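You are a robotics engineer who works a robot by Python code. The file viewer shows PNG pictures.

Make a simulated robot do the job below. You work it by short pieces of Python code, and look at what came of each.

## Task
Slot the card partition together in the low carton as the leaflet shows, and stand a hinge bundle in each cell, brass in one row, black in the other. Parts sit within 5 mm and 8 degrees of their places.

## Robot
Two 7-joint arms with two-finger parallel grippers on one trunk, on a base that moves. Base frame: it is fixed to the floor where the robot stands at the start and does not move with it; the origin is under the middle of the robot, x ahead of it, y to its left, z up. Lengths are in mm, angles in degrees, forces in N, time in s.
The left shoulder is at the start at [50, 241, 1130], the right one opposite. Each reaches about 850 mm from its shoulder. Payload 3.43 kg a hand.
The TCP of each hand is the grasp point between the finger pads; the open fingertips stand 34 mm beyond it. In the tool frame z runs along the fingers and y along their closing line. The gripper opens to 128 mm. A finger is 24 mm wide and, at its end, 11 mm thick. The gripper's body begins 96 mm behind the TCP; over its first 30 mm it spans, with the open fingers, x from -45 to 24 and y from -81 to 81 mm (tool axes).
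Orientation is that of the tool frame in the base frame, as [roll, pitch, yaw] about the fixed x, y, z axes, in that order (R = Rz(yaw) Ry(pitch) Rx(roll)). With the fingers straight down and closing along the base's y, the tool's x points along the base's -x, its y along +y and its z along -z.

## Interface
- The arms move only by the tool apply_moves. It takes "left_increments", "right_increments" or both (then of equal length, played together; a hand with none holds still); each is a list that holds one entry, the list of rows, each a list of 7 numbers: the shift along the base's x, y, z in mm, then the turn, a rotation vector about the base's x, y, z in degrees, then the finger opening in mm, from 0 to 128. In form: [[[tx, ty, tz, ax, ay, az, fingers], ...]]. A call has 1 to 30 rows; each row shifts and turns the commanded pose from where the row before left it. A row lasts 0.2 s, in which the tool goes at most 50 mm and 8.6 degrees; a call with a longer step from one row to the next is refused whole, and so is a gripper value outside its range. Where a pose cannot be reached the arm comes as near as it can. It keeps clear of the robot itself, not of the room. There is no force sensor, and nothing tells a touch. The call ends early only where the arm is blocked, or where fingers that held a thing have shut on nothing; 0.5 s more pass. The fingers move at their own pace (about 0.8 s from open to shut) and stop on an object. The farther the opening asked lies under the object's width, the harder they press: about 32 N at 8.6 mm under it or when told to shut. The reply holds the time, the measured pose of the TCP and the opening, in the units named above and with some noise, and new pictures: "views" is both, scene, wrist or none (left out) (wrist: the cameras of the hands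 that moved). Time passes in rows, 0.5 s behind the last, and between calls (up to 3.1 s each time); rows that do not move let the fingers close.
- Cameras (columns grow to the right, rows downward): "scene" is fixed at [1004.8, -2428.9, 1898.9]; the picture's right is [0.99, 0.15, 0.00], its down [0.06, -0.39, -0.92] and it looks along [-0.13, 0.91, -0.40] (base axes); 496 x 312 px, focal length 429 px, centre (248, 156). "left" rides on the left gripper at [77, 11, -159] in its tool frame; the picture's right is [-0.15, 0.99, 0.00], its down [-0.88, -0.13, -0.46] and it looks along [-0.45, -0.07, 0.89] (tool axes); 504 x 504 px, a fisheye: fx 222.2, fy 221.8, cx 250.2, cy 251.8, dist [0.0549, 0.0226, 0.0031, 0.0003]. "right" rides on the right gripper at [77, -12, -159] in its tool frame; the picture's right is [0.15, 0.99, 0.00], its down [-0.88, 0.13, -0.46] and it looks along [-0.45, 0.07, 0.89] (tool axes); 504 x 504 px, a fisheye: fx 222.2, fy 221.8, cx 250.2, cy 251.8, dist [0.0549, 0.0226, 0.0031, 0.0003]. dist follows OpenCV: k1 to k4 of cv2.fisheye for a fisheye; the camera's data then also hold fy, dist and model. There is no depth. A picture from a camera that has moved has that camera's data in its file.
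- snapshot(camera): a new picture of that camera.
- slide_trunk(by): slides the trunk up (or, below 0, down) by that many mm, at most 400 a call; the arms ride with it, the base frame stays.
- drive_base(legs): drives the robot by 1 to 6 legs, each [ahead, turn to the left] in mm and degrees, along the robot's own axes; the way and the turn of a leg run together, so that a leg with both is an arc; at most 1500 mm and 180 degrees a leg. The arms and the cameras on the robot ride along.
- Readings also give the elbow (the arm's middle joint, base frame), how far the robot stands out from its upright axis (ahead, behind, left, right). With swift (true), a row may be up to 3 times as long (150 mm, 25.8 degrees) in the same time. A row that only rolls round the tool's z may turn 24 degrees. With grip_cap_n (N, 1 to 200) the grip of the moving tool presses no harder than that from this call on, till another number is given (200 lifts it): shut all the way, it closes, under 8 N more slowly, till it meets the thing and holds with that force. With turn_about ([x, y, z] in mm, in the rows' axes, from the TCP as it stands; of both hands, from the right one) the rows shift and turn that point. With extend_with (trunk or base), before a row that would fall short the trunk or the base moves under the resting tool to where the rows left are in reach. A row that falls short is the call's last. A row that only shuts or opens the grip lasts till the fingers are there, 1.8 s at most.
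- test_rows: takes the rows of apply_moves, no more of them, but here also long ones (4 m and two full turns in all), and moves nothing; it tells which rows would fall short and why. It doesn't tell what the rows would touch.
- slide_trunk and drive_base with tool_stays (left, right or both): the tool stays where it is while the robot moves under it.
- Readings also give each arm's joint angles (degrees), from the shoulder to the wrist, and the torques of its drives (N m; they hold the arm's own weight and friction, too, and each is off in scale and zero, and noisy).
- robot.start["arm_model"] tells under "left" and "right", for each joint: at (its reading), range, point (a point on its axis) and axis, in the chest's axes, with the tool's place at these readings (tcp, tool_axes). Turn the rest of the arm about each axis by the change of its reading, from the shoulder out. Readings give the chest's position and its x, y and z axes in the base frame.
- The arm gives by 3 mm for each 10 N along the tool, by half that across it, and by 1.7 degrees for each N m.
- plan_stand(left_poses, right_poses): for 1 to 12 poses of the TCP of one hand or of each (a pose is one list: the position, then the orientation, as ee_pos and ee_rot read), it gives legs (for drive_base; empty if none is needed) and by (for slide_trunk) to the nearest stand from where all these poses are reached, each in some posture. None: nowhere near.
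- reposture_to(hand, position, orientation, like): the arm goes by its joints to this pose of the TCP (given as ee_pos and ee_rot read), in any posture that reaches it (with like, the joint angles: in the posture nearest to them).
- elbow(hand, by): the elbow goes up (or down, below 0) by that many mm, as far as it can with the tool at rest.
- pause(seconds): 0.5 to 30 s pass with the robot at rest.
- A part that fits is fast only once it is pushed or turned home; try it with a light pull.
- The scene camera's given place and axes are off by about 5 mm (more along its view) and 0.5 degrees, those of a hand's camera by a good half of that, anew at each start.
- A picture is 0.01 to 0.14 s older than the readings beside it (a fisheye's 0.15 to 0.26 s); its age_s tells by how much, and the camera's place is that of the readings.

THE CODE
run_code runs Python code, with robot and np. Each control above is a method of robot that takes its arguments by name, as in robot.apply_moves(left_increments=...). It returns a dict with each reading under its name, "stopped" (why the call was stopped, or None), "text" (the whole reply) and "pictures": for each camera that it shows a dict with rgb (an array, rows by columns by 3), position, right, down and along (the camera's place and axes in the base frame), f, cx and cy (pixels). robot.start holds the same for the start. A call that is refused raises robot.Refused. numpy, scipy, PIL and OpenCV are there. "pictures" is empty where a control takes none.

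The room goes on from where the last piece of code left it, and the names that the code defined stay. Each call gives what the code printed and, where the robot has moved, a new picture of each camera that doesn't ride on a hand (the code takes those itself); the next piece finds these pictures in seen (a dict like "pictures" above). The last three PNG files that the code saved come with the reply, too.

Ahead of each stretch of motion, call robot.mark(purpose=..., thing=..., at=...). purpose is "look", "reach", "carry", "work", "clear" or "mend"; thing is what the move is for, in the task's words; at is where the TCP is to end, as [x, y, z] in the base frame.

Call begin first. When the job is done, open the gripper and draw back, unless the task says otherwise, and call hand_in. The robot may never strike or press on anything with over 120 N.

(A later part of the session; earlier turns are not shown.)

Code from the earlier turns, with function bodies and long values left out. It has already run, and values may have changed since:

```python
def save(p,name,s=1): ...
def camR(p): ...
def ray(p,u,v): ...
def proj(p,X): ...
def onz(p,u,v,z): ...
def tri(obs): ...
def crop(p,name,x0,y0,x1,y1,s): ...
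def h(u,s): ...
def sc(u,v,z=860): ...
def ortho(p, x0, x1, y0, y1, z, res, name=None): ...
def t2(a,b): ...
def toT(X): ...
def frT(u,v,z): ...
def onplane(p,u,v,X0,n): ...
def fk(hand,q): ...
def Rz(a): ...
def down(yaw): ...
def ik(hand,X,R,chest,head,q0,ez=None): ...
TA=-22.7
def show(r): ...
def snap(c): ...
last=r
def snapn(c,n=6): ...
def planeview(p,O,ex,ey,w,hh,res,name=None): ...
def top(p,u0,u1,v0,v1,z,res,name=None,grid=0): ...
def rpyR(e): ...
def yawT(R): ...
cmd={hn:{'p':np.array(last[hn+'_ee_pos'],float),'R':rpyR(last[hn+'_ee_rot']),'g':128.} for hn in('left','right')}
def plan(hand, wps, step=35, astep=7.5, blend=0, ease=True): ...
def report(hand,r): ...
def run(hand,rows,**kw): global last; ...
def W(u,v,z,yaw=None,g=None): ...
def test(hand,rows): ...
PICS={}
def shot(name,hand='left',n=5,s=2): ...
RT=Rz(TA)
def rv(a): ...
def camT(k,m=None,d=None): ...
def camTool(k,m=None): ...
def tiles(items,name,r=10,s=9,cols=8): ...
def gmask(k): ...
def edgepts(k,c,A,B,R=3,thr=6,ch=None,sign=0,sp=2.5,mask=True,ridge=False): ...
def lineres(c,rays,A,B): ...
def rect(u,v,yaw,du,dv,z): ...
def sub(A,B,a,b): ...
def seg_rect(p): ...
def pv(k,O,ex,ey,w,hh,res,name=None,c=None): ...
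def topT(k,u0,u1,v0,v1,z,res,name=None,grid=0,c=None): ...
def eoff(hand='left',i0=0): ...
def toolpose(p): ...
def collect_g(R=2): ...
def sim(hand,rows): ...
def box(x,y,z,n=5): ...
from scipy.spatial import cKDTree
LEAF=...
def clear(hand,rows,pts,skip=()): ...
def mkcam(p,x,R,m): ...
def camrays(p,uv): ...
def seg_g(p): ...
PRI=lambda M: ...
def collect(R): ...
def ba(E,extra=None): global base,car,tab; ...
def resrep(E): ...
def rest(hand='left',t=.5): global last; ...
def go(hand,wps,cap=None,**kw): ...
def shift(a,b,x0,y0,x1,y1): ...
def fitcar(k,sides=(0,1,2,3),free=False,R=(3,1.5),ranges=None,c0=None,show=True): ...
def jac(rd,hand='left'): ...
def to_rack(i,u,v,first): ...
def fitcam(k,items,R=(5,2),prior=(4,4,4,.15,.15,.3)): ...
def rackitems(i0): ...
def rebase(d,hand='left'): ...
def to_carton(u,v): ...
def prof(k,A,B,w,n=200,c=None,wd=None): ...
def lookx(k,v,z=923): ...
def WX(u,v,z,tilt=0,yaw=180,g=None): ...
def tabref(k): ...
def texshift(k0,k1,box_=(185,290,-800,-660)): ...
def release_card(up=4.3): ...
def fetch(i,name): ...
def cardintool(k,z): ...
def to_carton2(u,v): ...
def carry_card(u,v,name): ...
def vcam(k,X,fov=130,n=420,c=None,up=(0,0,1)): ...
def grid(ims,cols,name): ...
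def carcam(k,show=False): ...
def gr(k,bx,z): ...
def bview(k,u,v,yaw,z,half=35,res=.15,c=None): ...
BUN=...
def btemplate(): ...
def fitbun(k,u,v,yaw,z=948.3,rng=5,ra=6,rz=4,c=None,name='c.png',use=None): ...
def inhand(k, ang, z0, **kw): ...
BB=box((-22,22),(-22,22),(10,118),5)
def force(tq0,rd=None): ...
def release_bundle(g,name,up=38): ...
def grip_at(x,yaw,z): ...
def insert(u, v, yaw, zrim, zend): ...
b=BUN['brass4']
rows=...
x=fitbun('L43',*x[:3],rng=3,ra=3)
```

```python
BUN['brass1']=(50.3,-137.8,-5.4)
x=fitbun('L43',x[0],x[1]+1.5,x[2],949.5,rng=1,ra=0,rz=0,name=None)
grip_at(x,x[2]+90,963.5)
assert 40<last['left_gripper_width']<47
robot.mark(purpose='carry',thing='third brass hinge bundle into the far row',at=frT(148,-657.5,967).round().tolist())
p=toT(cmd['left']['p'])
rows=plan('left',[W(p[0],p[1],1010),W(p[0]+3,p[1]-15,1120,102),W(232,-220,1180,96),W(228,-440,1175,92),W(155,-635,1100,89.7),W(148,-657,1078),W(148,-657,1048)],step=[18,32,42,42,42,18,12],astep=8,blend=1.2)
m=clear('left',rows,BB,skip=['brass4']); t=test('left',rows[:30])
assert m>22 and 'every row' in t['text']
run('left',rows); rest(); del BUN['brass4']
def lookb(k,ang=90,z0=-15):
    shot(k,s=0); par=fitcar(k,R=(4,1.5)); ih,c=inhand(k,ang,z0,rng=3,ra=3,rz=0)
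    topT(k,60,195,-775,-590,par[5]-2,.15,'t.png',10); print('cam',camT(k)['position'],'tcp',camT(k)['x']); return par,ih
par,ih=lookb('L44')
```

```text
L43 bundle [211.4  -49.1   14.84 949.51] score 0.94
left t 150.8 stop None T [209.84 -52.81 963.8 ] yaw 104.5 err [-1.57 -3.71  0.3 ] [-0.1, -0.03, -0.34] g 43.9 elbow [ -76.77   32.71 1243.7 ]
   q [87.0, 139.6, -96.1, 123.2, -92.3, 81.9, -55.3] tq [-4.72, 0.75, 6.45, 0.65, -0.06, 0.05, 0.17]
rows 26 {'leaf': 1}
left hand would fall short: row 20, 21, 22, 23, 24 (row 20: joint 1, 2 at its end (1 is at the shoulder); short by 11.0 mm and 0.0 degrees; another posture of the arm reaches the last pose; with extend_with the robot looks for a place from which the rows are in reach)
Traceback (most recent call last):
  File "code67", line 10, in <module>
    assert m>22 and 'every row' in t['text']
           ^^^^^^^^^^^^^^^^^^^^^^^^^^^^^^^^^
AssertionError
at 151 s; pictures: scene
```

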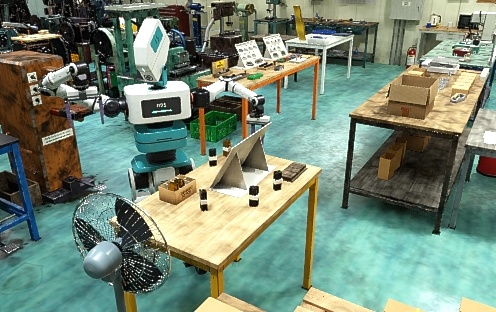

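```python
HAND=np.vstack([box((-45,35),(-92,92),(-200,-96),7),box((35,105),(-15,40),(-200,-130),4),box((-12,12),(-45,45),(-96,34))])
def clear(hand,rows,pts,skip=()):
    S_=sim(hand,rows); A=np.vstack([np.vstack([pts,HAND])@R.T+p for p,R in S_]); t=cKDTree(A)
    o={'leaf':t.query(LEAF)[0].min()}
    for k,b in BUN.items():
        if k not in skip: o[k]=t.query(box((b[0]-25,b[0]+25),(b[1]-25,b[1]+25),(850,952),4))[0].min()
    print('rows',len(rows),{k:round(v) for k,v in o.items() if v<100}); return min(o.values())
C_={}
for nm,mid in {'a':[W(208,-220,1120,96),W(212,-440,1110,92)],'b':[W(290,-220,1260,96),W(290,-460,1250,92)],'c':[W(225,-220,1150,96),W(232,-440,1140,92),W(222,-580,1110,90)],'d':[W(215,-220,1130,96),W(225,-440,1125,92),W(222,-570,1110,90)]}.items():
    rows=plan('left',[W(p[0],p[1],1010),W(p[0],p[1]-15,1110,102)]+mid+[W(155,-645,1090,89.7),W(148,-657,1075),W(148,-657,1048)],step=[18,32]+[42]*len(mid)+[40,18,12],astep=8,blend=1.2)
    print(nm); clear('left',rows,BB,skip=['brass4']); test('left',rows[:30]); C_[nm]=rows
```

```text
a
rows 25 {'leaf': 27}
every row is in reach
b
rows 29 {'leaf': 26}
left hand would fall short: row 23, 24, 25, 26, 27 (row 23: joint 1, 2 at its end (1 is at the shoulder); short by 10.0 mm and 0.0 degrees; another posture of the arm reaches the last pose; with extend_with the robot looks for a place from which the rows are in reach)
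c
rows 26 {'leaf': 26, 'black2': 98}
left hand would fall short: row 21, 22, 23, 24 (row 21: joint 1, 2 at its end (1 is at the shoulder); short by 37.0 mm and 0.0 degrees; another posture of the arm reaches the last pose; with extend_with the robot looks for a place from which the rows are in reach)
d
rows 25 {'leaf': 26, 'black2': 100}
every row is in reach
at 151 s; pictures: scene
```

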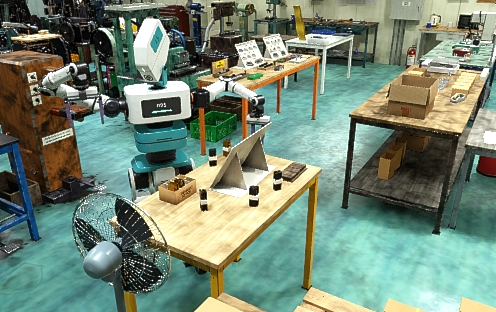

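```python
def lookb(k,ang=90,z0=-15):
    shot(k,s=0); par=fitcar(k,R=(4,1.5)); ih,c=inhand(k,ang,z0,rng=3,ra=3,rz=0)
    topT(k,60,195,-775,-590,par[5]-2,.15,'t.png',10); print('cam',camT(k)['position'],'tcp',camT(k)['x']); return par,ih
rows=C_['a']; run('left',rows[:15]); t=test('left',rows[15:]+[[0,0,-82,0,0,0,0]])
if 'every row' in t['text']:
    run('left',rows[15:]); rest(); del BUN['brass4']; par,ih=lookb('L44')
```

```text
left t 154.3 stop None T [ 207.94 -421.94 1109.3 ] yaw 92.6 err [-2.31 -5.36 -1.53] [0.11, -0.3, 0.18] g 43.9 elbow [ 260.72 -154.77 1218.5 ]
   q [82.0, 62.2, -54.8, 128.9, -74.7, 114.1, 18.0] tq [9.04, 1.1, 7.46, -0.98, -0.01, -0.11, 0.14]
every row is in reach
left t 156.7 stop None T [ 145.72 -658.8  1045.6 ] yaw 89.8 err [-2.28 -1.8  -2.4 ] [-0.1, 0.1, 0.1] g 43.9 elbow [ 261.11 -381.92 1254.8 ]
   q [94.6, 19.5, -85.9, 99.5, -84.8, 94.6, 26.5] tq [13.86, 0.79, 9.22, -0.47, -0.14, -0.12, 0.13]
left t 157.2 stop None T [ 145.91 -658.72 1045.6 ] yaw 89.8 err [-2.09 -1.72 -2.4 ] [-0.1, 0.1, 0.1] g 43.9 elbow [ 261.11 -381.92 1254.8 ]
   q [94.6, 19.5, -85.9, 99.5, -84.8, 94.6, 26.5] tq [14.49, 0.62, 9.51, -0.1, -0.12, -0.05, 0.15]
L44 carton [ 122.22 -679.12   -0.47   99.75  153.56  930.09] [(0, 14, -0.07), (1, 34, 0.09), (2, 36, 0.04), (3, 46, 0.03)]
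L44 bundle [  0.26  -0.01  90.09 -14.99] score 0.96
cam [ 138.22 -732.81 1202.85] tcp [ 148. -657. 1048.]
at 157 s; pictures: scene, c.png, t.png
```

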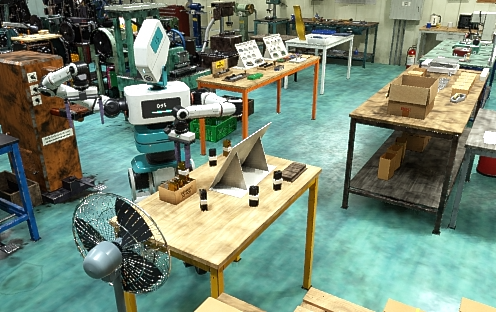

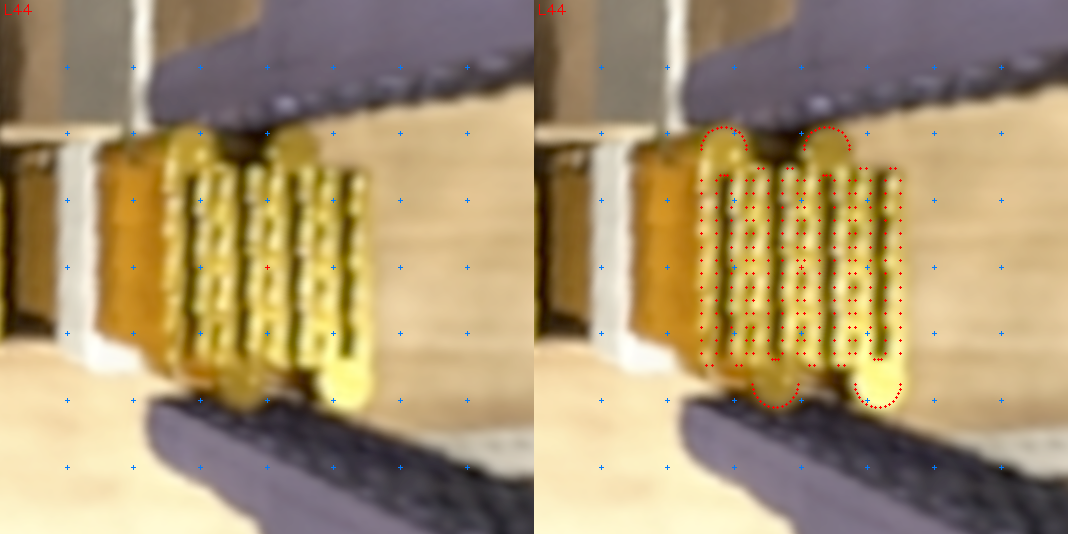

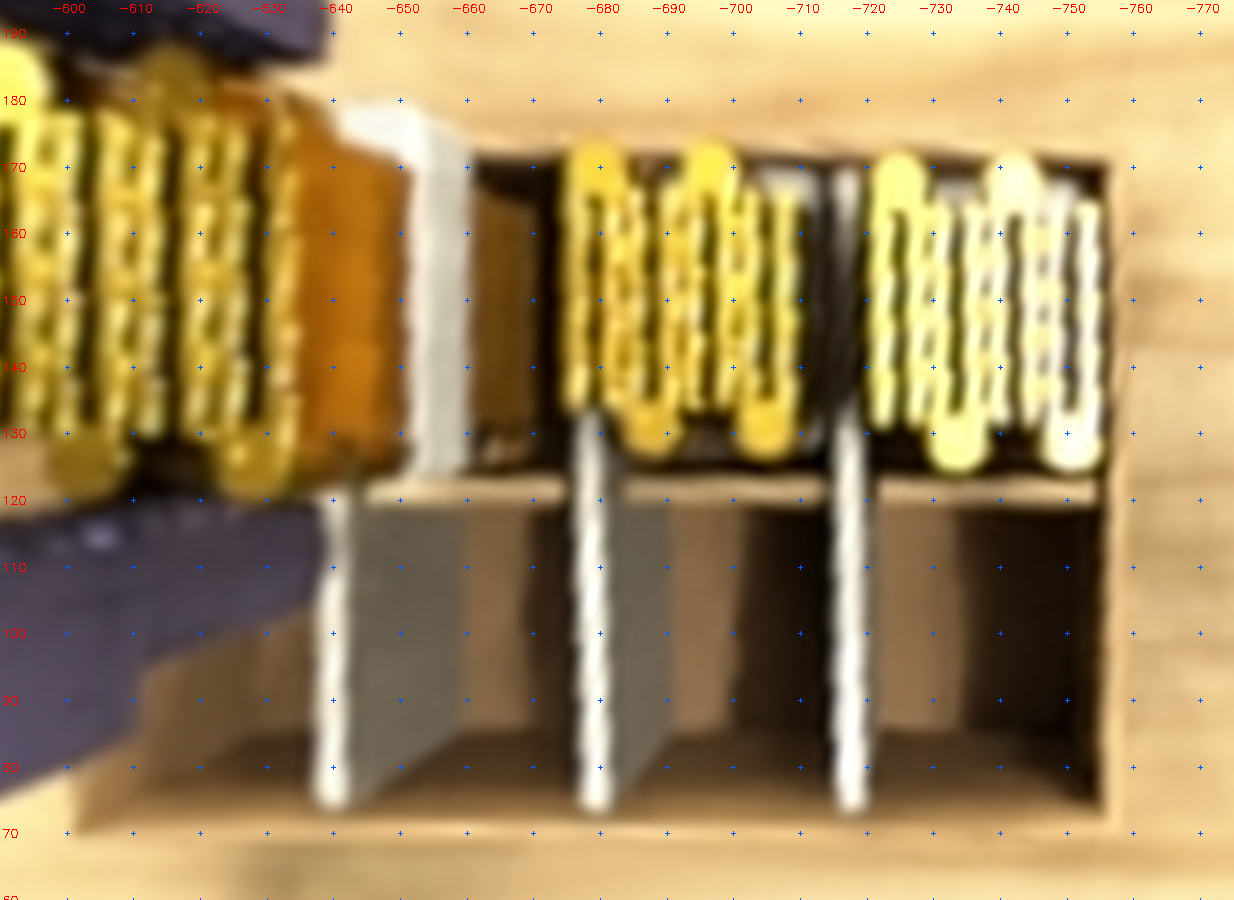

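```python
f=insert(147.8,-659.5,89.5,1042,969.5)
```

```text
left t 158.8 stop None T [ 147.12 -661.36 1035.7 ] yaw 89.8 err [-0.68 -1.86  3.7 ] [-0.8, -0.3, 0.3] g 43.9 elbow [ 264.84 -383.83 1250.7 ]
   q [93.7, 19.3, -86.6, 99.5, -86.4, 93.4, 26.6] tq [10.65, -0.17, 5.54, 0.02, -0.05, 0.08, 0.17]
force 11.250628350537239
BLOCKED
at 159 s; pictures: scene
```

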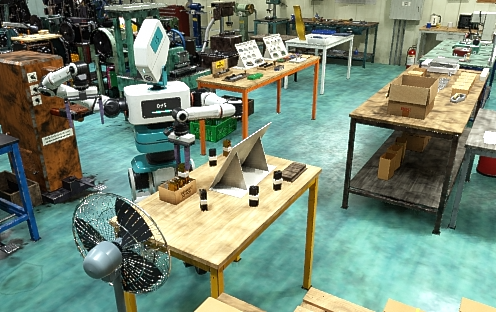

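```python
rest(); par,ih=lookb('L45')
```

```text
left t 159.3 stop None T [ 147.12 -661.36 1035.7 ] yaw 89.8 err [-0.68 -1.86  3.7 ] [-0.8, -0.3, 0.3] g 43.9 elbow [ 264.84 -383.83 1250.7 ]
   q [93.7, 19.3, -86.6, 99.5, -86.3, 93.4, 26.6] tq [10.26, 0.07, 5.67, -0.13, -0.07, 0.07, 0.17]
L45 carton [ 121.24 -677.32   -0.51   99.75  153.56  922.51] [(0, 1, -1.19), (1, 35, 0.11), (2, 40, 0.03), (3, 47, 0.01)]
L45 bundle [  0.25  -0.    90.03 -14.99] score 0.97
cam [ 137.76 -735.28 1186.85] tcp [ 147.8 -659.5 1032. ]
at 159 s; pictures: scene, c.png, t.png
```

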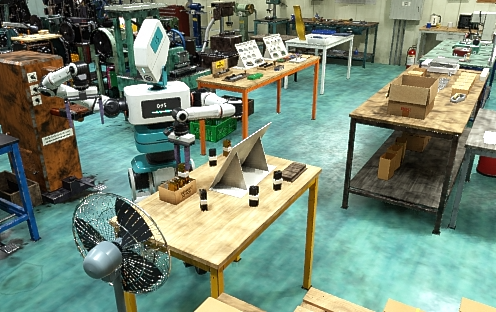

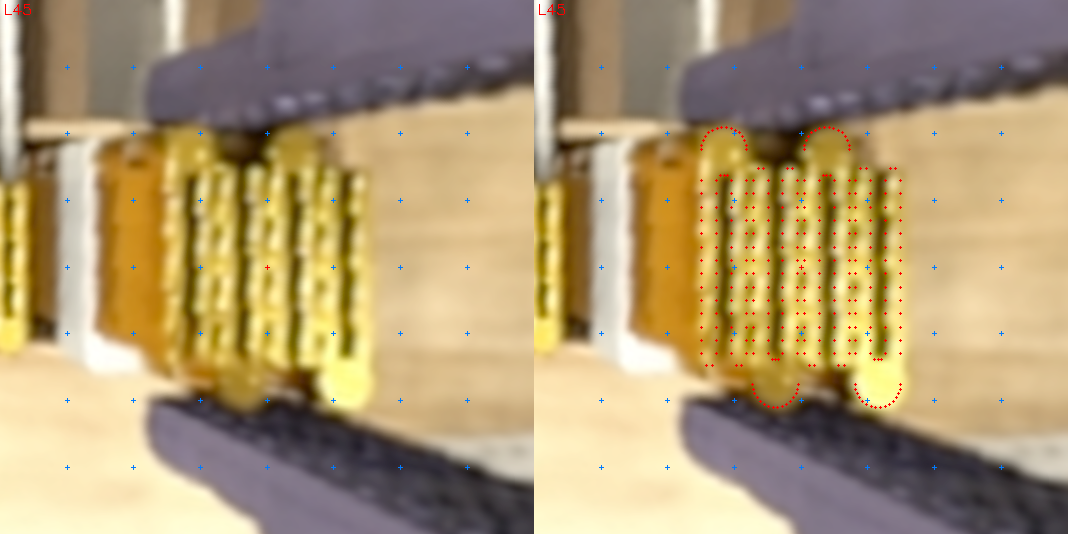

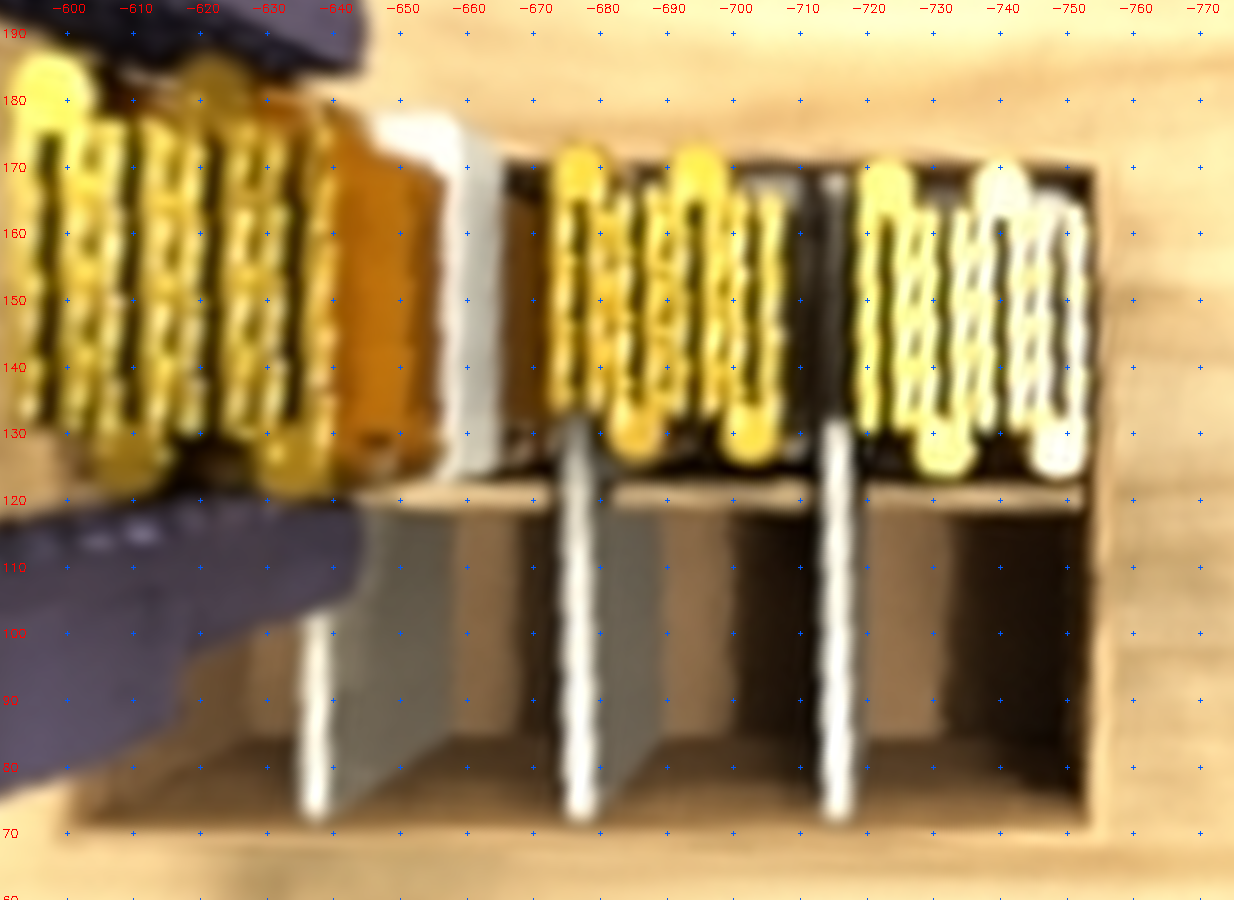

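```python
robot.mark(purpose='mend',thing='third brass hinge bundle, caught on the middle strip',at=frT(147.3,-657.7,1044).round().tolist())
go('left',[W(147.8,-659.5,1042),W(147.3,-657.7,1045),W(147.3,-657.7,1043)],step=[5,3,3]); rest(); par,ih=lookb('L46')
```

```text
left t 160.8 stop None T [ 146.68 -659.8  1041.3 ] yaw 89.7 err [-0.62 -2.1  -1.7 ] [-0.2, 0.1, 0.2] g 43.9 elbow [ 265.61 -383.61 1253.6 ]
   q [94.2, 19.4, -86.2, 99.5, -85.3, 94.3, 26.6] tq [14.02, 0.06, 9.39, -0.45, -0.14, -0.05, 0.1]
left t 161.3 stop None T [ 146.82 -659.86 1041.3 ] yaw 89.7 err [-0.48 -2.16 -1.7 ] [-0.2, 0.1, 0.2] g 43.9 elbow [ 265.61 -383.61 1253.6 ]
   q [94.2, 19.4, -86.2, 99.4, -85.3, 94.3, 26.6] tq [14.14, 0.53, 9.23, -0.11, -0.09, -0.04, 0.17]
L46 carton [ 121.79 -679.44   -0.8    99.76  153.55  926.6 ] [(0, 15, 0.63), (1, 34, -0.37), (2, 39, 0.27), (3, 46, -0.18)]
L46 bundle [  0.27  -0.02  90.11 -15.  ] score 0.96
cam [ 137.26 -733.48 1197.85] tcp [ 147.3 -657.7 1043. ]
at 161 s; pictures: scene, c.png, t.png
```

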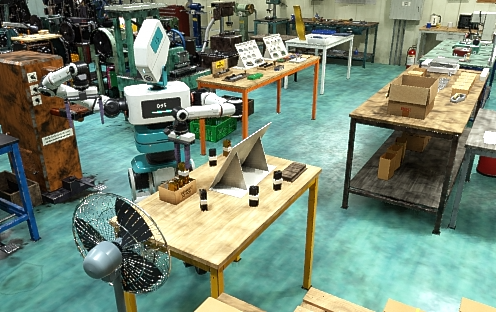

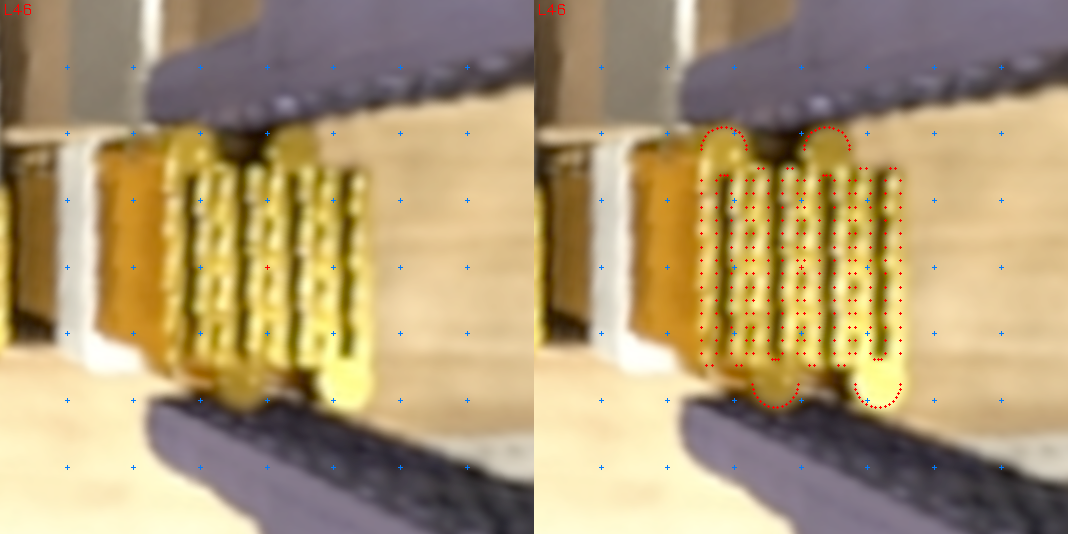

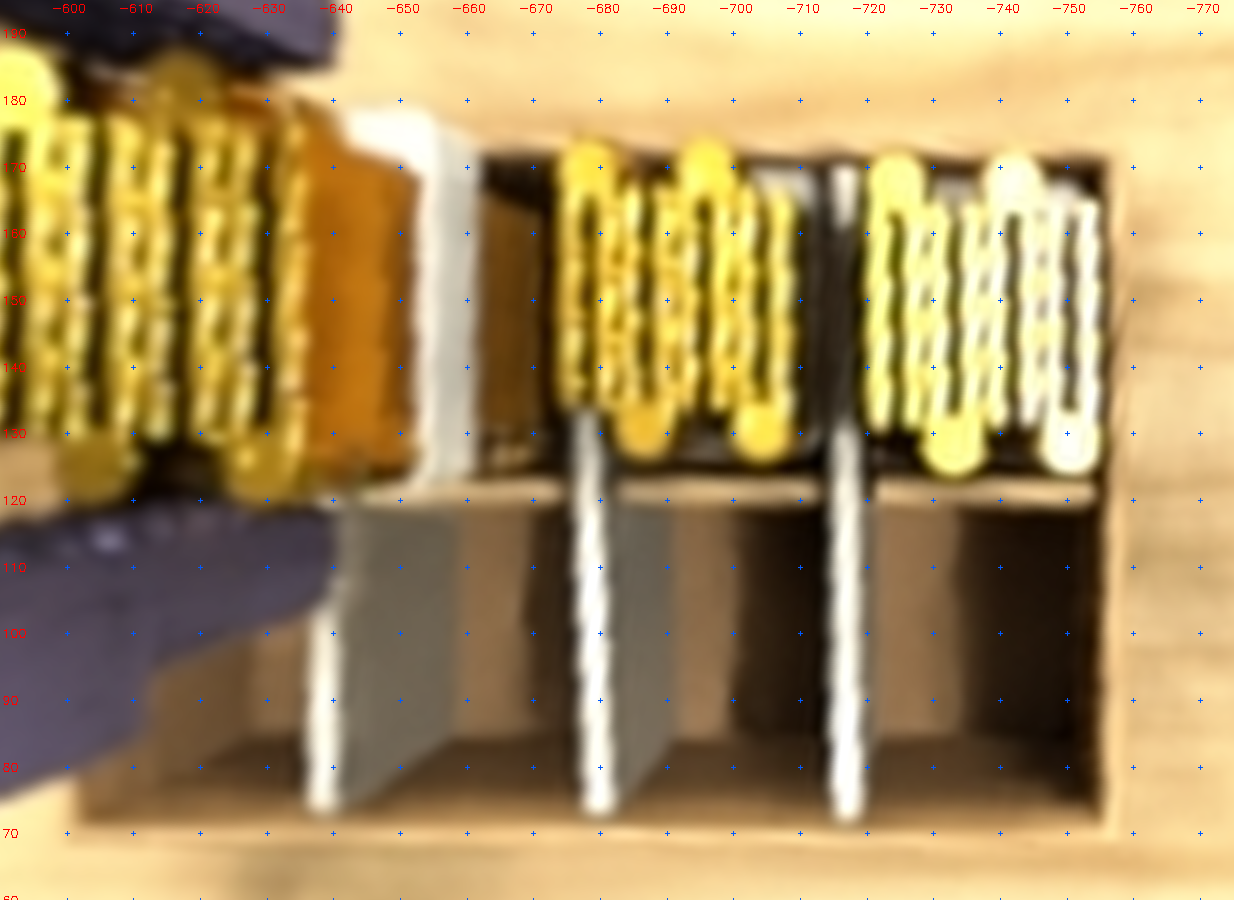

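```python
robot.mark(purpose='carry',thing='third brass hinge bundle into the far row',at=frT(147.3,-657.7,967).round().tolist())
def insert(u,v,yaw,zrim,zend):
    tq0=last['left_joint torques']; z=toT(cmd['left']['p'])[2]
    go('left',[W(u,v,min(zrim+5,z-1),yaw),W(u,v,zrim-9)],step=[3,3.]); f=force(tq0); print('force',f)
    if f>3.5: print('BLOCKED'); return False
    go('left',[W(u,v,zend+8),W(u,v,zend)],step=[10,4]); f=force(tq0); print('force',f)
    return f
f=insert(147.3,-657.7,89.5,1040,967)
```

```text
left t 162.7 stop None T [ 145.97 -659.13 1028.9 ] yaw 89.7 err [-1.33 -1.43 -2.1 ] [-0.2, 0.1, 0.2] g 43.9 elbow [ 261.95 -384.17 1247.7 ]
   q [93.0, 19.3, -87.1, 99.8, -86.6, 93.1, 26.8] tq [14.33, 0.42, 9.53, -0.4, -0.1, -0.01, 0.09]
force -0.7135384298057186
left t 164.7 stop None T [ 146.58 -662.66  967.  ] yaw 89.7 err [-0.72 -4.96  0.  ] [-0.2, 0.0, 0.2] g 43.9 elbow [ 264.5  -384.84 1213.1 ]
   q [87.2, 19.2, -91.5, 99.5, -93.1, 87.8, 26.6] tq [12.96, 0.36, 8.41, 0.7, -0.35, -0.25, 0.16]
force 2.8616432864060735
at 165 s; pictures: scene
```

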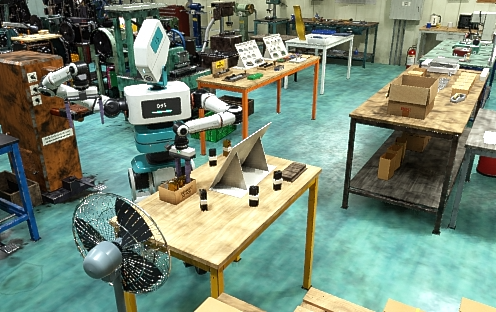

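```python
release_bundle(56,'third brass hinge bundle',up=50)
def drive(legs):
    global last
    a=np.array(last['robot x, y, heading']); r=robot.drive_base(legs=legs); last=r; print(r['stopped'],a,r['robot x, y, heading'])
    last=robot.pause(seconds=.5); b=np.array(last['robot x, y, heading']); R=Rz(b[2]-a[2])
    for hn in cmd:
        cmd[hn]['p']=R@(cmd[hn]['p']-[a[0],a[1],0])+[b[0],b[1],0]; cmd[hn]['R']=R@cmd[hn]['R']
    print('base',toT([b[0],b[1],0]),b[2]-TA); report('left',last); report('right',last)
STAND_A=np.array(last['robot x, y, heading'])
b=BUN['brass1']
robot.mark(purpose='reach',thing='fourth brass hinge bundle',at=frT(b[0],b[1],963).round().tolist())
drive([[-70,32]]); shot('L47');
```

```text
left t 166.6 stop None T [ 146.59 -663.2  1017.3 ] yaw 89.5 err [-0.71 -5.5   0.3 ] [-0.3, 0.0, 0.0] g 55.9 elbow [ 264.88 -385.22 1238.8 ]
   q [91.7, 19.0, -87.7, 99.4, -88.1, 92.3, 26.4] tq [12.18, -0.31, 7.65, -0.09, -0.01, 0.0, 0.11]
None [ 159.4 -268.6  -59.2] [107.8, -220.6, -26.9]
base [-273.66 -414.19    0.  ] -4.100000000000001
left t 169.3 stop None T [ 146.09 -412.47 1016.2 ] yaw 121.7 err [ 2.87 -3.36 -0.8 ] [-0.25, -0.16, -0.2] g 55.9 elbow [  94.56 -111.77 1241.2 ]
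   q [91.6, 19.0, -87.7, 99.3, -88.2, 92.3, 26.3] tq [11.96, -0.03, 7.38, 0.35, -0.12, -0.04, 0.17]
right t 169.3 stop None T [ -64.81 -799.44 1251.2 ] yaw -4.3 err [0.28 1.79 0.9 ] [0.11, 0.19, -0.1] g 128.0 elbow [-306.83 -928.31 1364.2 ]
   q [25.7, 115.9, 15.6, 119.0, 134.5, -111.4, 35.5] tq [3.16, 8.1, 3.62, -3.92, -0.04, -0.05, 0.08]
at 169 s; pictures: scene, L47.png
```

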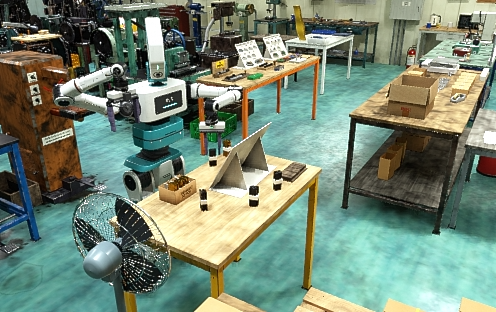

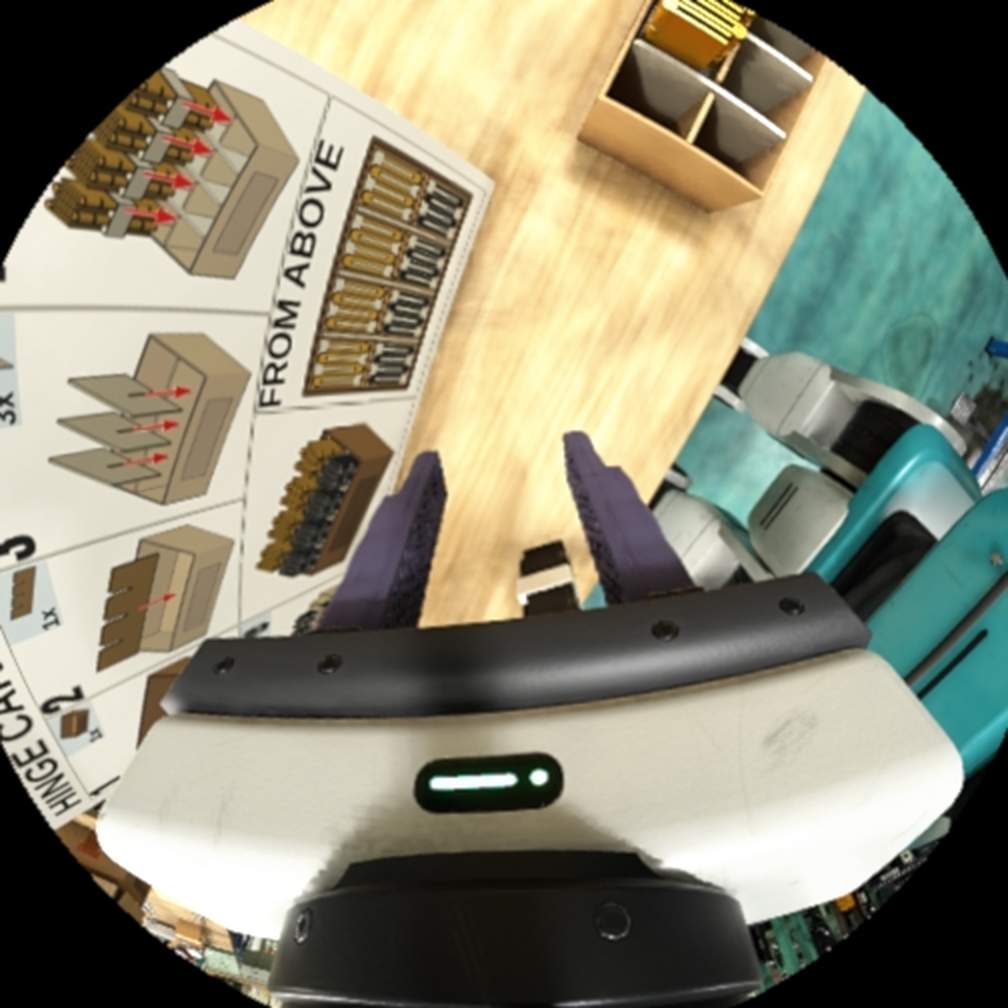

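```python
car=np.array([122.3,-678.8,-.4,99.75,153.56,924.5])
par=fitcar('L47',sides=(0,1,3),R=(5,2)); print(tabref('L47'))
topT('L47',60,195,-775,-590,924.5,.2,'t.png',10)
d=np.r_[car[:2]-par[:2],0]; print(d)
assert np.abs(d).max()<8
rebase(d)
rows=plan('left',[W(75,-200,1022,90,68),W(b[0],b[1],1008,b[2]+90,68),W(b[0],b[1],963,b[2]+90,68)],step=[38,25,15],blend=1)
m=clear('left',rows,np.zeros((1,3)),skip=['brass1']); t=test('left',rows)
assert m>18 and 'every row' in t['text']
run('left',rows); rest(); shot('L48',s=0); x=fitbun('L48',*b,949.3,rng=5,ra=3,rz=0); x1=fitbun('L48',*BUN['black1'],949.3,rng=5,ra=6,rz=0,name='t.png')
```

```text
L47 carton [ 119.67 -675.02    0.14   99.75  153.56  925.01] [(0, 42, 0.02), (1, 20, 0.0), (3, 24, -0.01)]
[-5.19   nan]
[ 2.63 -3.78  0.  ]
rows 13 {'leaf': 76, 'black1': 34}
every row is in reach
left t 173.0 stop None T [  50.59 -138.83  962.9 ] yaw 84.3 err [ 0.29 -1.03 -0.1 ] [-0.32, -0.17, -0.3] g 67.6 elbow [-106.88  115.07 1215.2 ]
   q [80.5, 78.8, -87.2, 136.6, -95.9, 86.6, -33.3] tq [5.35, 0.82, 6.04, 0.87, -0.04, 0.03, 0.14]
left t 173.5 stop None T [  50.69 -138.79  962.9 ] yaw 84.3 err [ 0.39 -0.99 -0.1 ] [-0.32, -0.17, -0.3] g 67.6 elbow [-106.88  115.07 1215.2 ]
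   q [80.5, 78.8, -87.1, 136.6, -95.9, 86.6, -33.3] tq [5.34, 1.58, 5.9, 0.83, -0.12, -0.04, 0.15]
L48 bundle [  47.28 -140.74   -5.39  949.3 ] score 0.95
L48 bundle [  54.59 -293.49   43.99  949.3 ] score 1.29
at 174 s; pictures: scene, c.png, t.png
```

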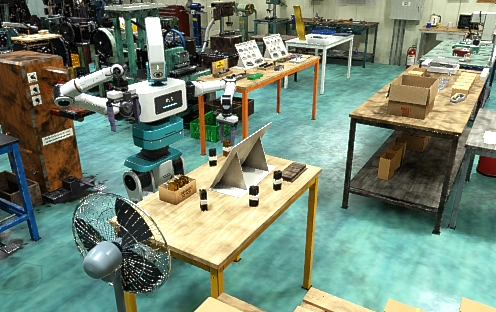

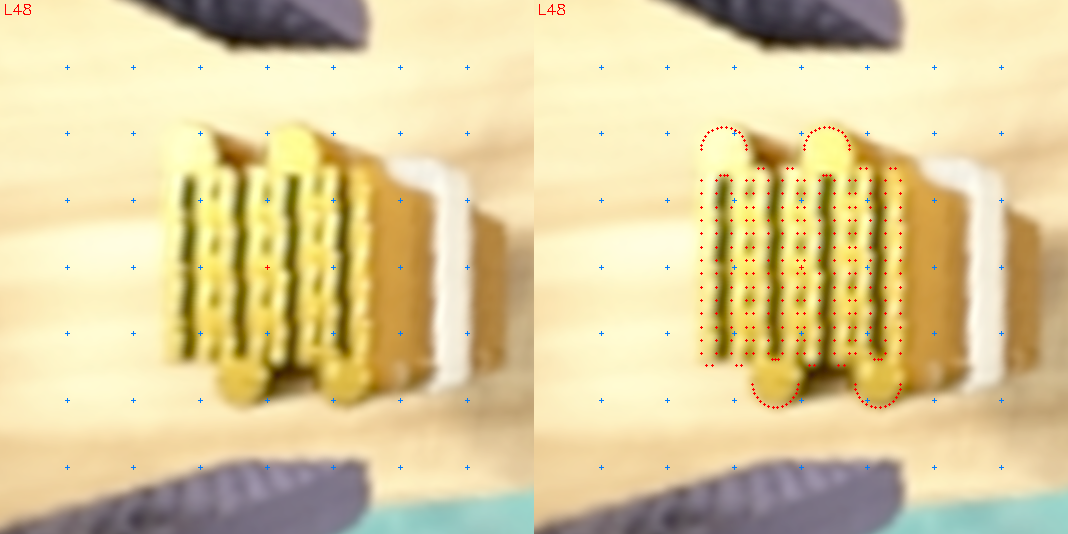

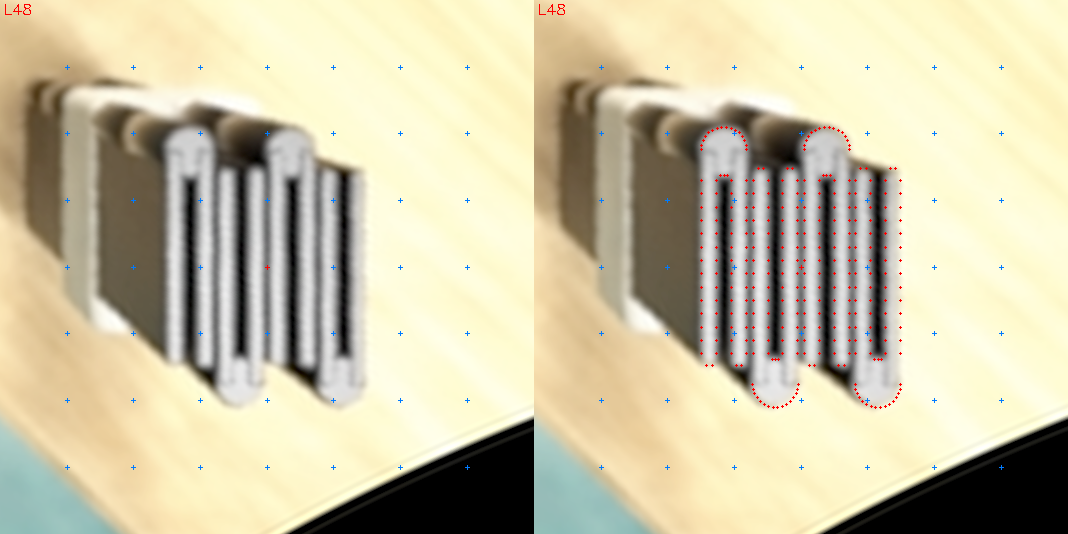

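```python
BUN['black1']=tuple(x1[:3])
grip_at(x,x[2]+90,964)
assert 40<last['left_gripper_width']<47
robot.mark(purpose='carry',thing='fourth brass hinge bundle into the far left cell',at=frT(148,-620,967).round().tolist())
p=toT(cmd['left']['p'])
rows=plan('left',[W(p[0],p[1],1000),W(85,-215,1092,87),W(140,-570,1088,89.6),W(147.5,-616,1066),W(147.5,-619.5,1046)],step=[18,34,42,22,10],astep=8,blend=1.2)
m=clear('left',rows,BB,skip=['brass1']); t=test('left',rows+[[0,0,-80,0,0,0,0]])
assert m>20 and 'every row' in t['text']
run('left',rows); rest(); del BUN['brass1']; par,ih=lookb('L49')
```

```text
left t 175.0 stop None T [  47.44 -141.66  964.  ] yaw 84.3 err [ 0.17 -0.92  0.  ] [-0.32, -0.17, -0.31] g 43.6 elbow [-107.05  115.97 1215.  ]
   q [80.5, 78.6, -87.0, 137.3, -95.9, 86.8, -32.5] tq [5.43, 1.28, 5.77, 0.83, -0.09, -0.08, 0.18]
rows 20 {'leaf': 89, 'black1': 20}
left hand would fall short: row 17, 18, 19, 20, 21 (row 17: the arm would meet the robot's body; short by 5.0 mm and 0.0 degrees; no clear posture reaches the last pose from here; it does with the tool turned by [-14.0, -6.0, 0.0] degrees about the base axes; with extend_with the robot looks for a place from which the rows are in reach)
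Traceback (most recent call last):
  File "code76", line 9, in <module>
    assert m>20 and 'every row' in t['text']
           ^^^^^^^^^^^^^^^^^^^^^^^^^^^^^^^^^
AssertionError
at 175 s; pictures: scene
```

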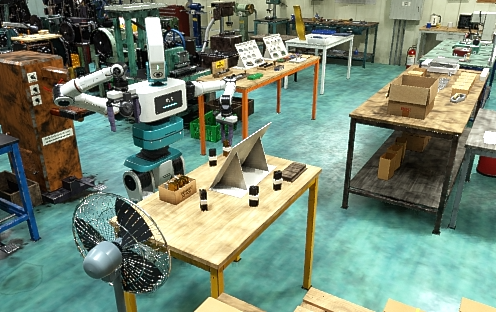

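```python
go('left',[W(p[0],p[1],1000),W(85,-200,1095,100)],step=[18,32],blend=1)
drive([[-38,-18]])
rows=plan('left',[W(138,-565,1090,89.6),W(146,-610,1075)],step=[40,22],astep=8,blend=1)
m=clear('left',rows,BB,skip=['brass1']); t=test('left',rows+[[*(RT@[0,-10,-30]),0,0,0,0],[0,0,-80,0,0,0,0]])
assert m>15 and 'every row' in t['text']
run('left',rows); rest(); del BUN['brass1']; par,ih=lookb('L49')
```

```text
left t 176.9 stop None T [  84.32 -200.27 1093.5 ] yaw 99.5 err [-0.68 -0.27 -1.5 ] [-0.15, 0.28, -0.5] g 43.6 elbow [ -22.55   71.54 1259.8 ]
   q [99.7, 60.6, -79.2, 126.1, -74.3, 102.4, -8.4] tq [9.16, -0.47, 7.82, -1.17, -0.19, -0.15, 0.1]
None [ 107.7 -220.5  -26.8] [74.3, -197.0, -44.7]
base [-313.67 -405.35    0.  ] -22.000000000000004
left t 179.1 stop None T [  95.08 -312.3  1093.4 ] yaw 81.8 err [ 1.62 -0.54 -1.6 ] [-0.04, 0.41, -0.3] g 43.6 elbow [  75.04  -21.83 1259.9 ]
   q [99.5, 60.5, -79.2, 126.1, -74.4, 102.3, -8.4] tq [9.61, -1.33, 7.74, -1.57, -0.08, -0.06, 0.17]
right t 179.1 stop None T [-231.32 -835.7  1250.8 ] yaw -22.0 err [2.84 2.05 0.5 ] [0.08, 0.19, 0.1] g 128.0 elbow [-499.66 -885.3  1365.7 ]
   q [25.7, 115.9, 15.7, 119.0, 134.6, -111.4, 35.4] tq [3.44, 7.74, 3.73, -3.85, -0.02, -0.07, 0.06]
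rows 10 {'leaf': 97, 'black1': 24}
every row is in reach
left t 181.7 stop None T [ 148.11 -610.86 1073.  ] yaw 89.5 err [ 2.11 -0.86 -2.  ] [-0.2, 0.2, -0.1] g 43.6 elbow [ 107.62 -312.47 1273.4 ]
   q [97.8, 3.7, -86.5, 67.1, -84.1, 96.4, -4.6] tq [16.34, 1.32, 8.53, 0.07, -0.06, -0.12, 0.19]
left t 182.2 stop None T [ 147.92 -610.94 1073.  ] yaw 89.5 err [ 1.92 -0.94 -2.  ] [-0.2, 0.2, -0.1] g 43.6 elbow [ 107.62 -312.47 1273.4 ]
   q [97.8, 3.7, -86.5, 67.1, -84.1, 96.5, -4.6] tq [16.61, 1.3, 8.52, -0.29, -0.07, -0.08, 0.18]
L49 carton [ 119.72 -681.31   -0.42   99.75  153.56  926.25] [(0, 31, 0.43), (1, 43, -0.37), (2, 33, 0.08), (3, 47, -0.16)]
L49 bundle [ -0.51  -0.01  89.95 -14.99] score 0.99
cam [ 136.09 -685.8  1229.85] tcp [ 146. -610. 1075.]
at 182 s; pictures: scene, c.png, t.png
```

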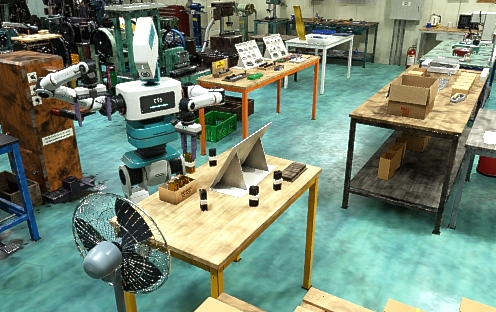

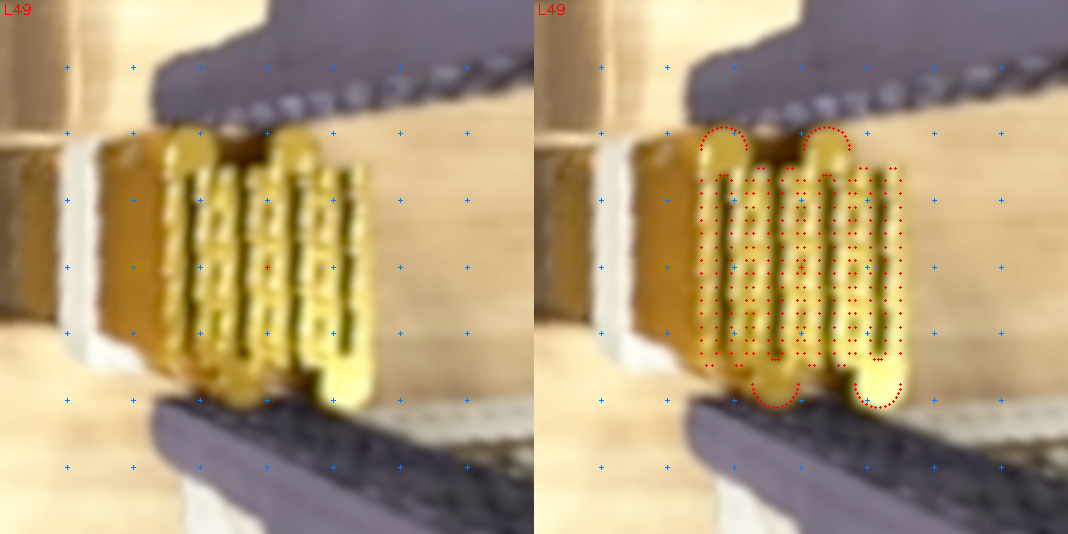

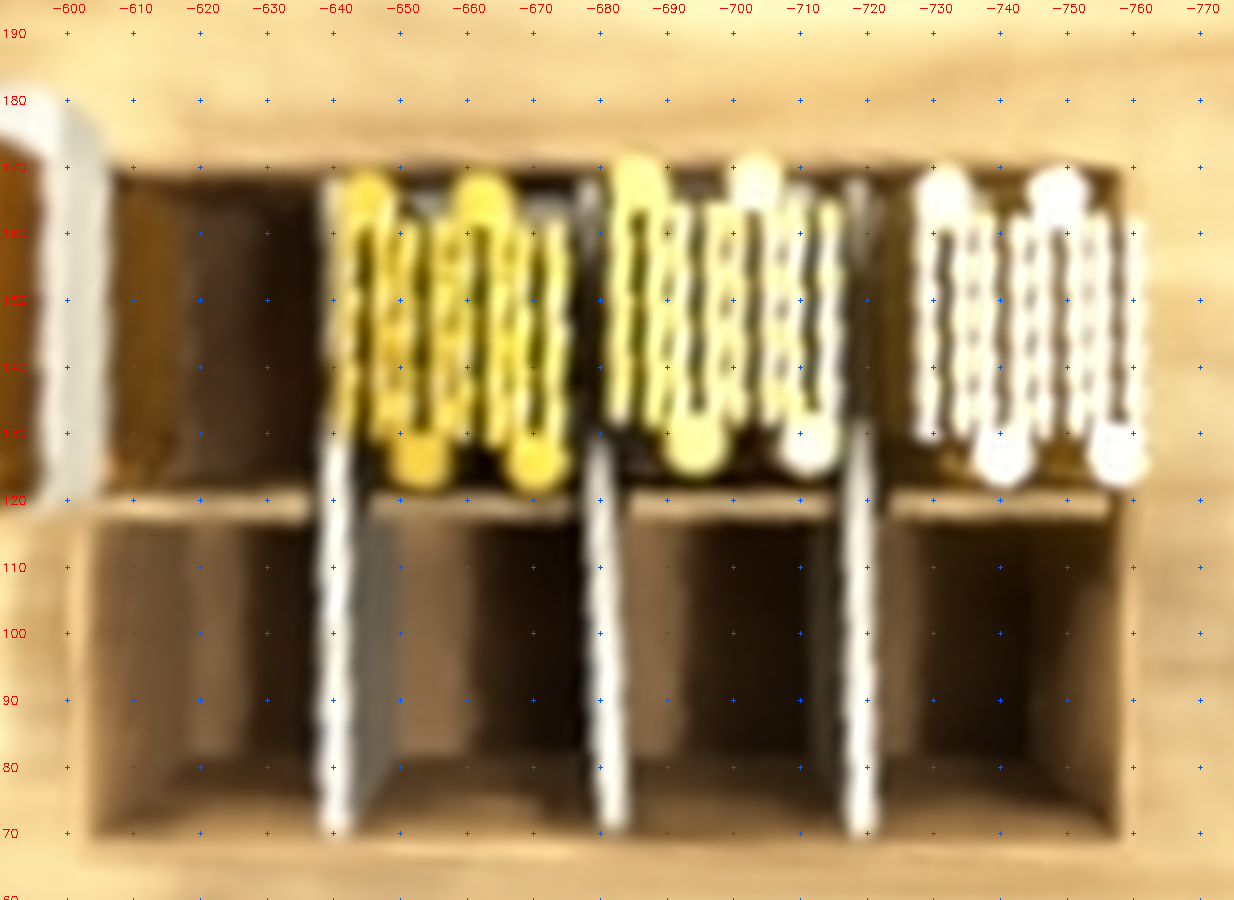

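```python
go('left',[W(145.2,-620.7,1062,89.7),W(145.2,-620.7,1043)],step=[10,6]); rest(); par,ih=lookb('L50')
```

```text
left t 184.0 stop None T [ 148.12 -619.96 1040.1 ] yaw 89.5 err [ 2.92  0.74 -2.9 ] [-0.2, 0.2, -0.2] g 43.6 elbow [ 106.45 -323.91 1254.4 ]
   q [95.0, 2.1, -88.2, 65.7, -85.9, 93.6, -4.8] tq [16.99, 0.18, 8.45, -0.04, -0.05, -0.02, 0.16]
left t 184.5 stop None T [ 148.03 -620.   1040.3 ] yaw 89.5 err [ 2.83  0.7  -2.7 ] [-0.2, 0.2, -0.2] g 43.6 elbow [ 107.44 -322.41 1257.5 ]
   q [95.0, 2.1, -88.2, 65.7, -85.9, 93.6, -4.8] tq [16.81, 0.48, 8.49, -0.06, -0.09, -0.07, 0.16]
L50 carton [ 119.3  -681.47    0.09   99.75  153.56  927.32] [(0, 2, 0.65), (1, 46, 0.0), (2, 37, 0.04), (3, 46, -0.06)]
L50 bundle [ -0.51  -0.12  90.19 -15.  ] score 0.99
cam [ 135.42 -696.51 1197.85] tcp [ 145.2 -620.7 1043. ]
at 185 s; pictures: scene, c.png, t.png
```

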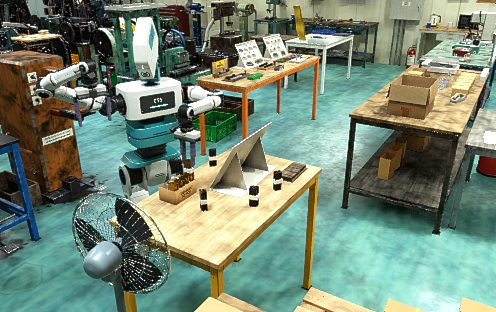

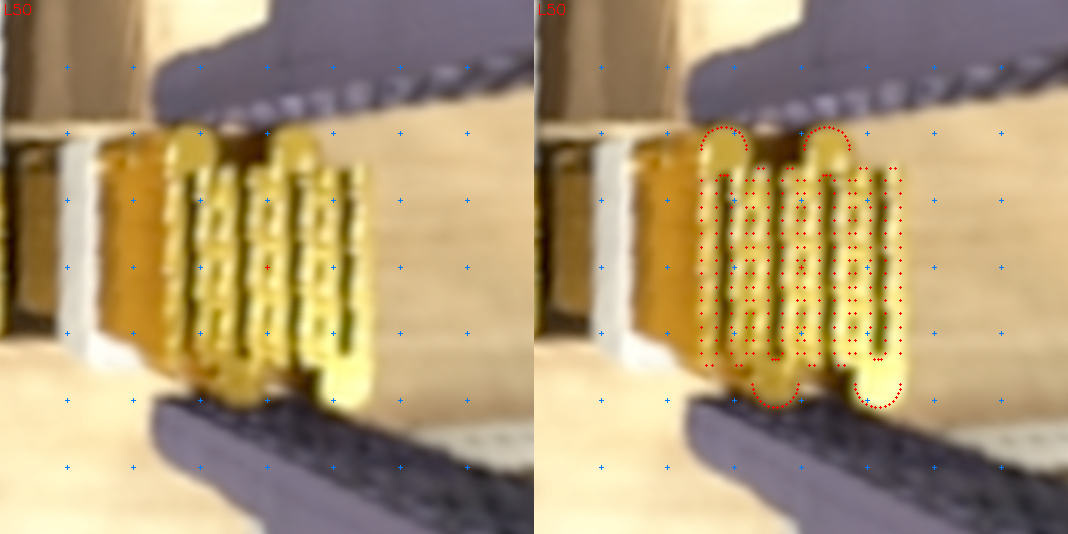

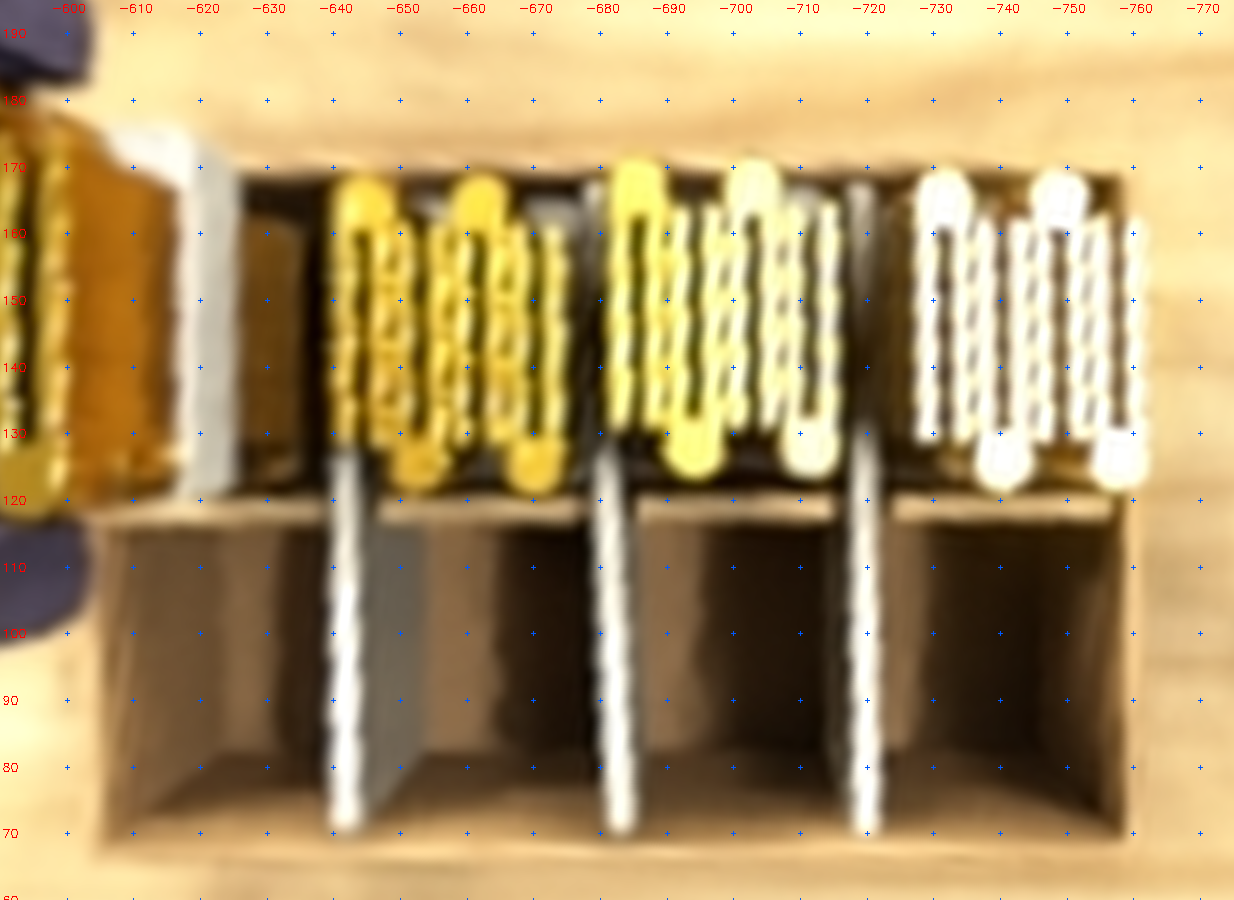

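```python
f=insert(144.8,-621.9,89.8,1040,966.5)
```

```text
left t 185.8 stop None T [ 146.53 -621.6  1031.5 ] yaw 89.5 err [1.73 0.3  0.5 ] [-0.2, 0.2, -0.3] g 43.6 elbow [ 108.6  -321.28 1253.8 ]
   q [94.2, 2.2, -88.8, 66.2, -86.5, 92.7, -4.4] tq [16.6, 0.13, 8.28, -0.06, -0.11, 0.02, 0.11]
force 0.557750944574019
left t 187.9 stop None T [ 145.59 -620.91  966.4 ] yaw 89.5 err [ 0.79  0.99 -0.1 ] [-0.2, 0.1, -0.3] g 43.6 elbow [ 107.46 -320.89 1220.6 ]
   q [88.3, 2.2, -92.4, 66.7, -90.4, 86.9, -4.0] tq [14.74, 0.09, 6.94, 0.03, -0.13, -0.29, 0.07]
force 4.758171066133069
at 188 s; pictures: scene
```

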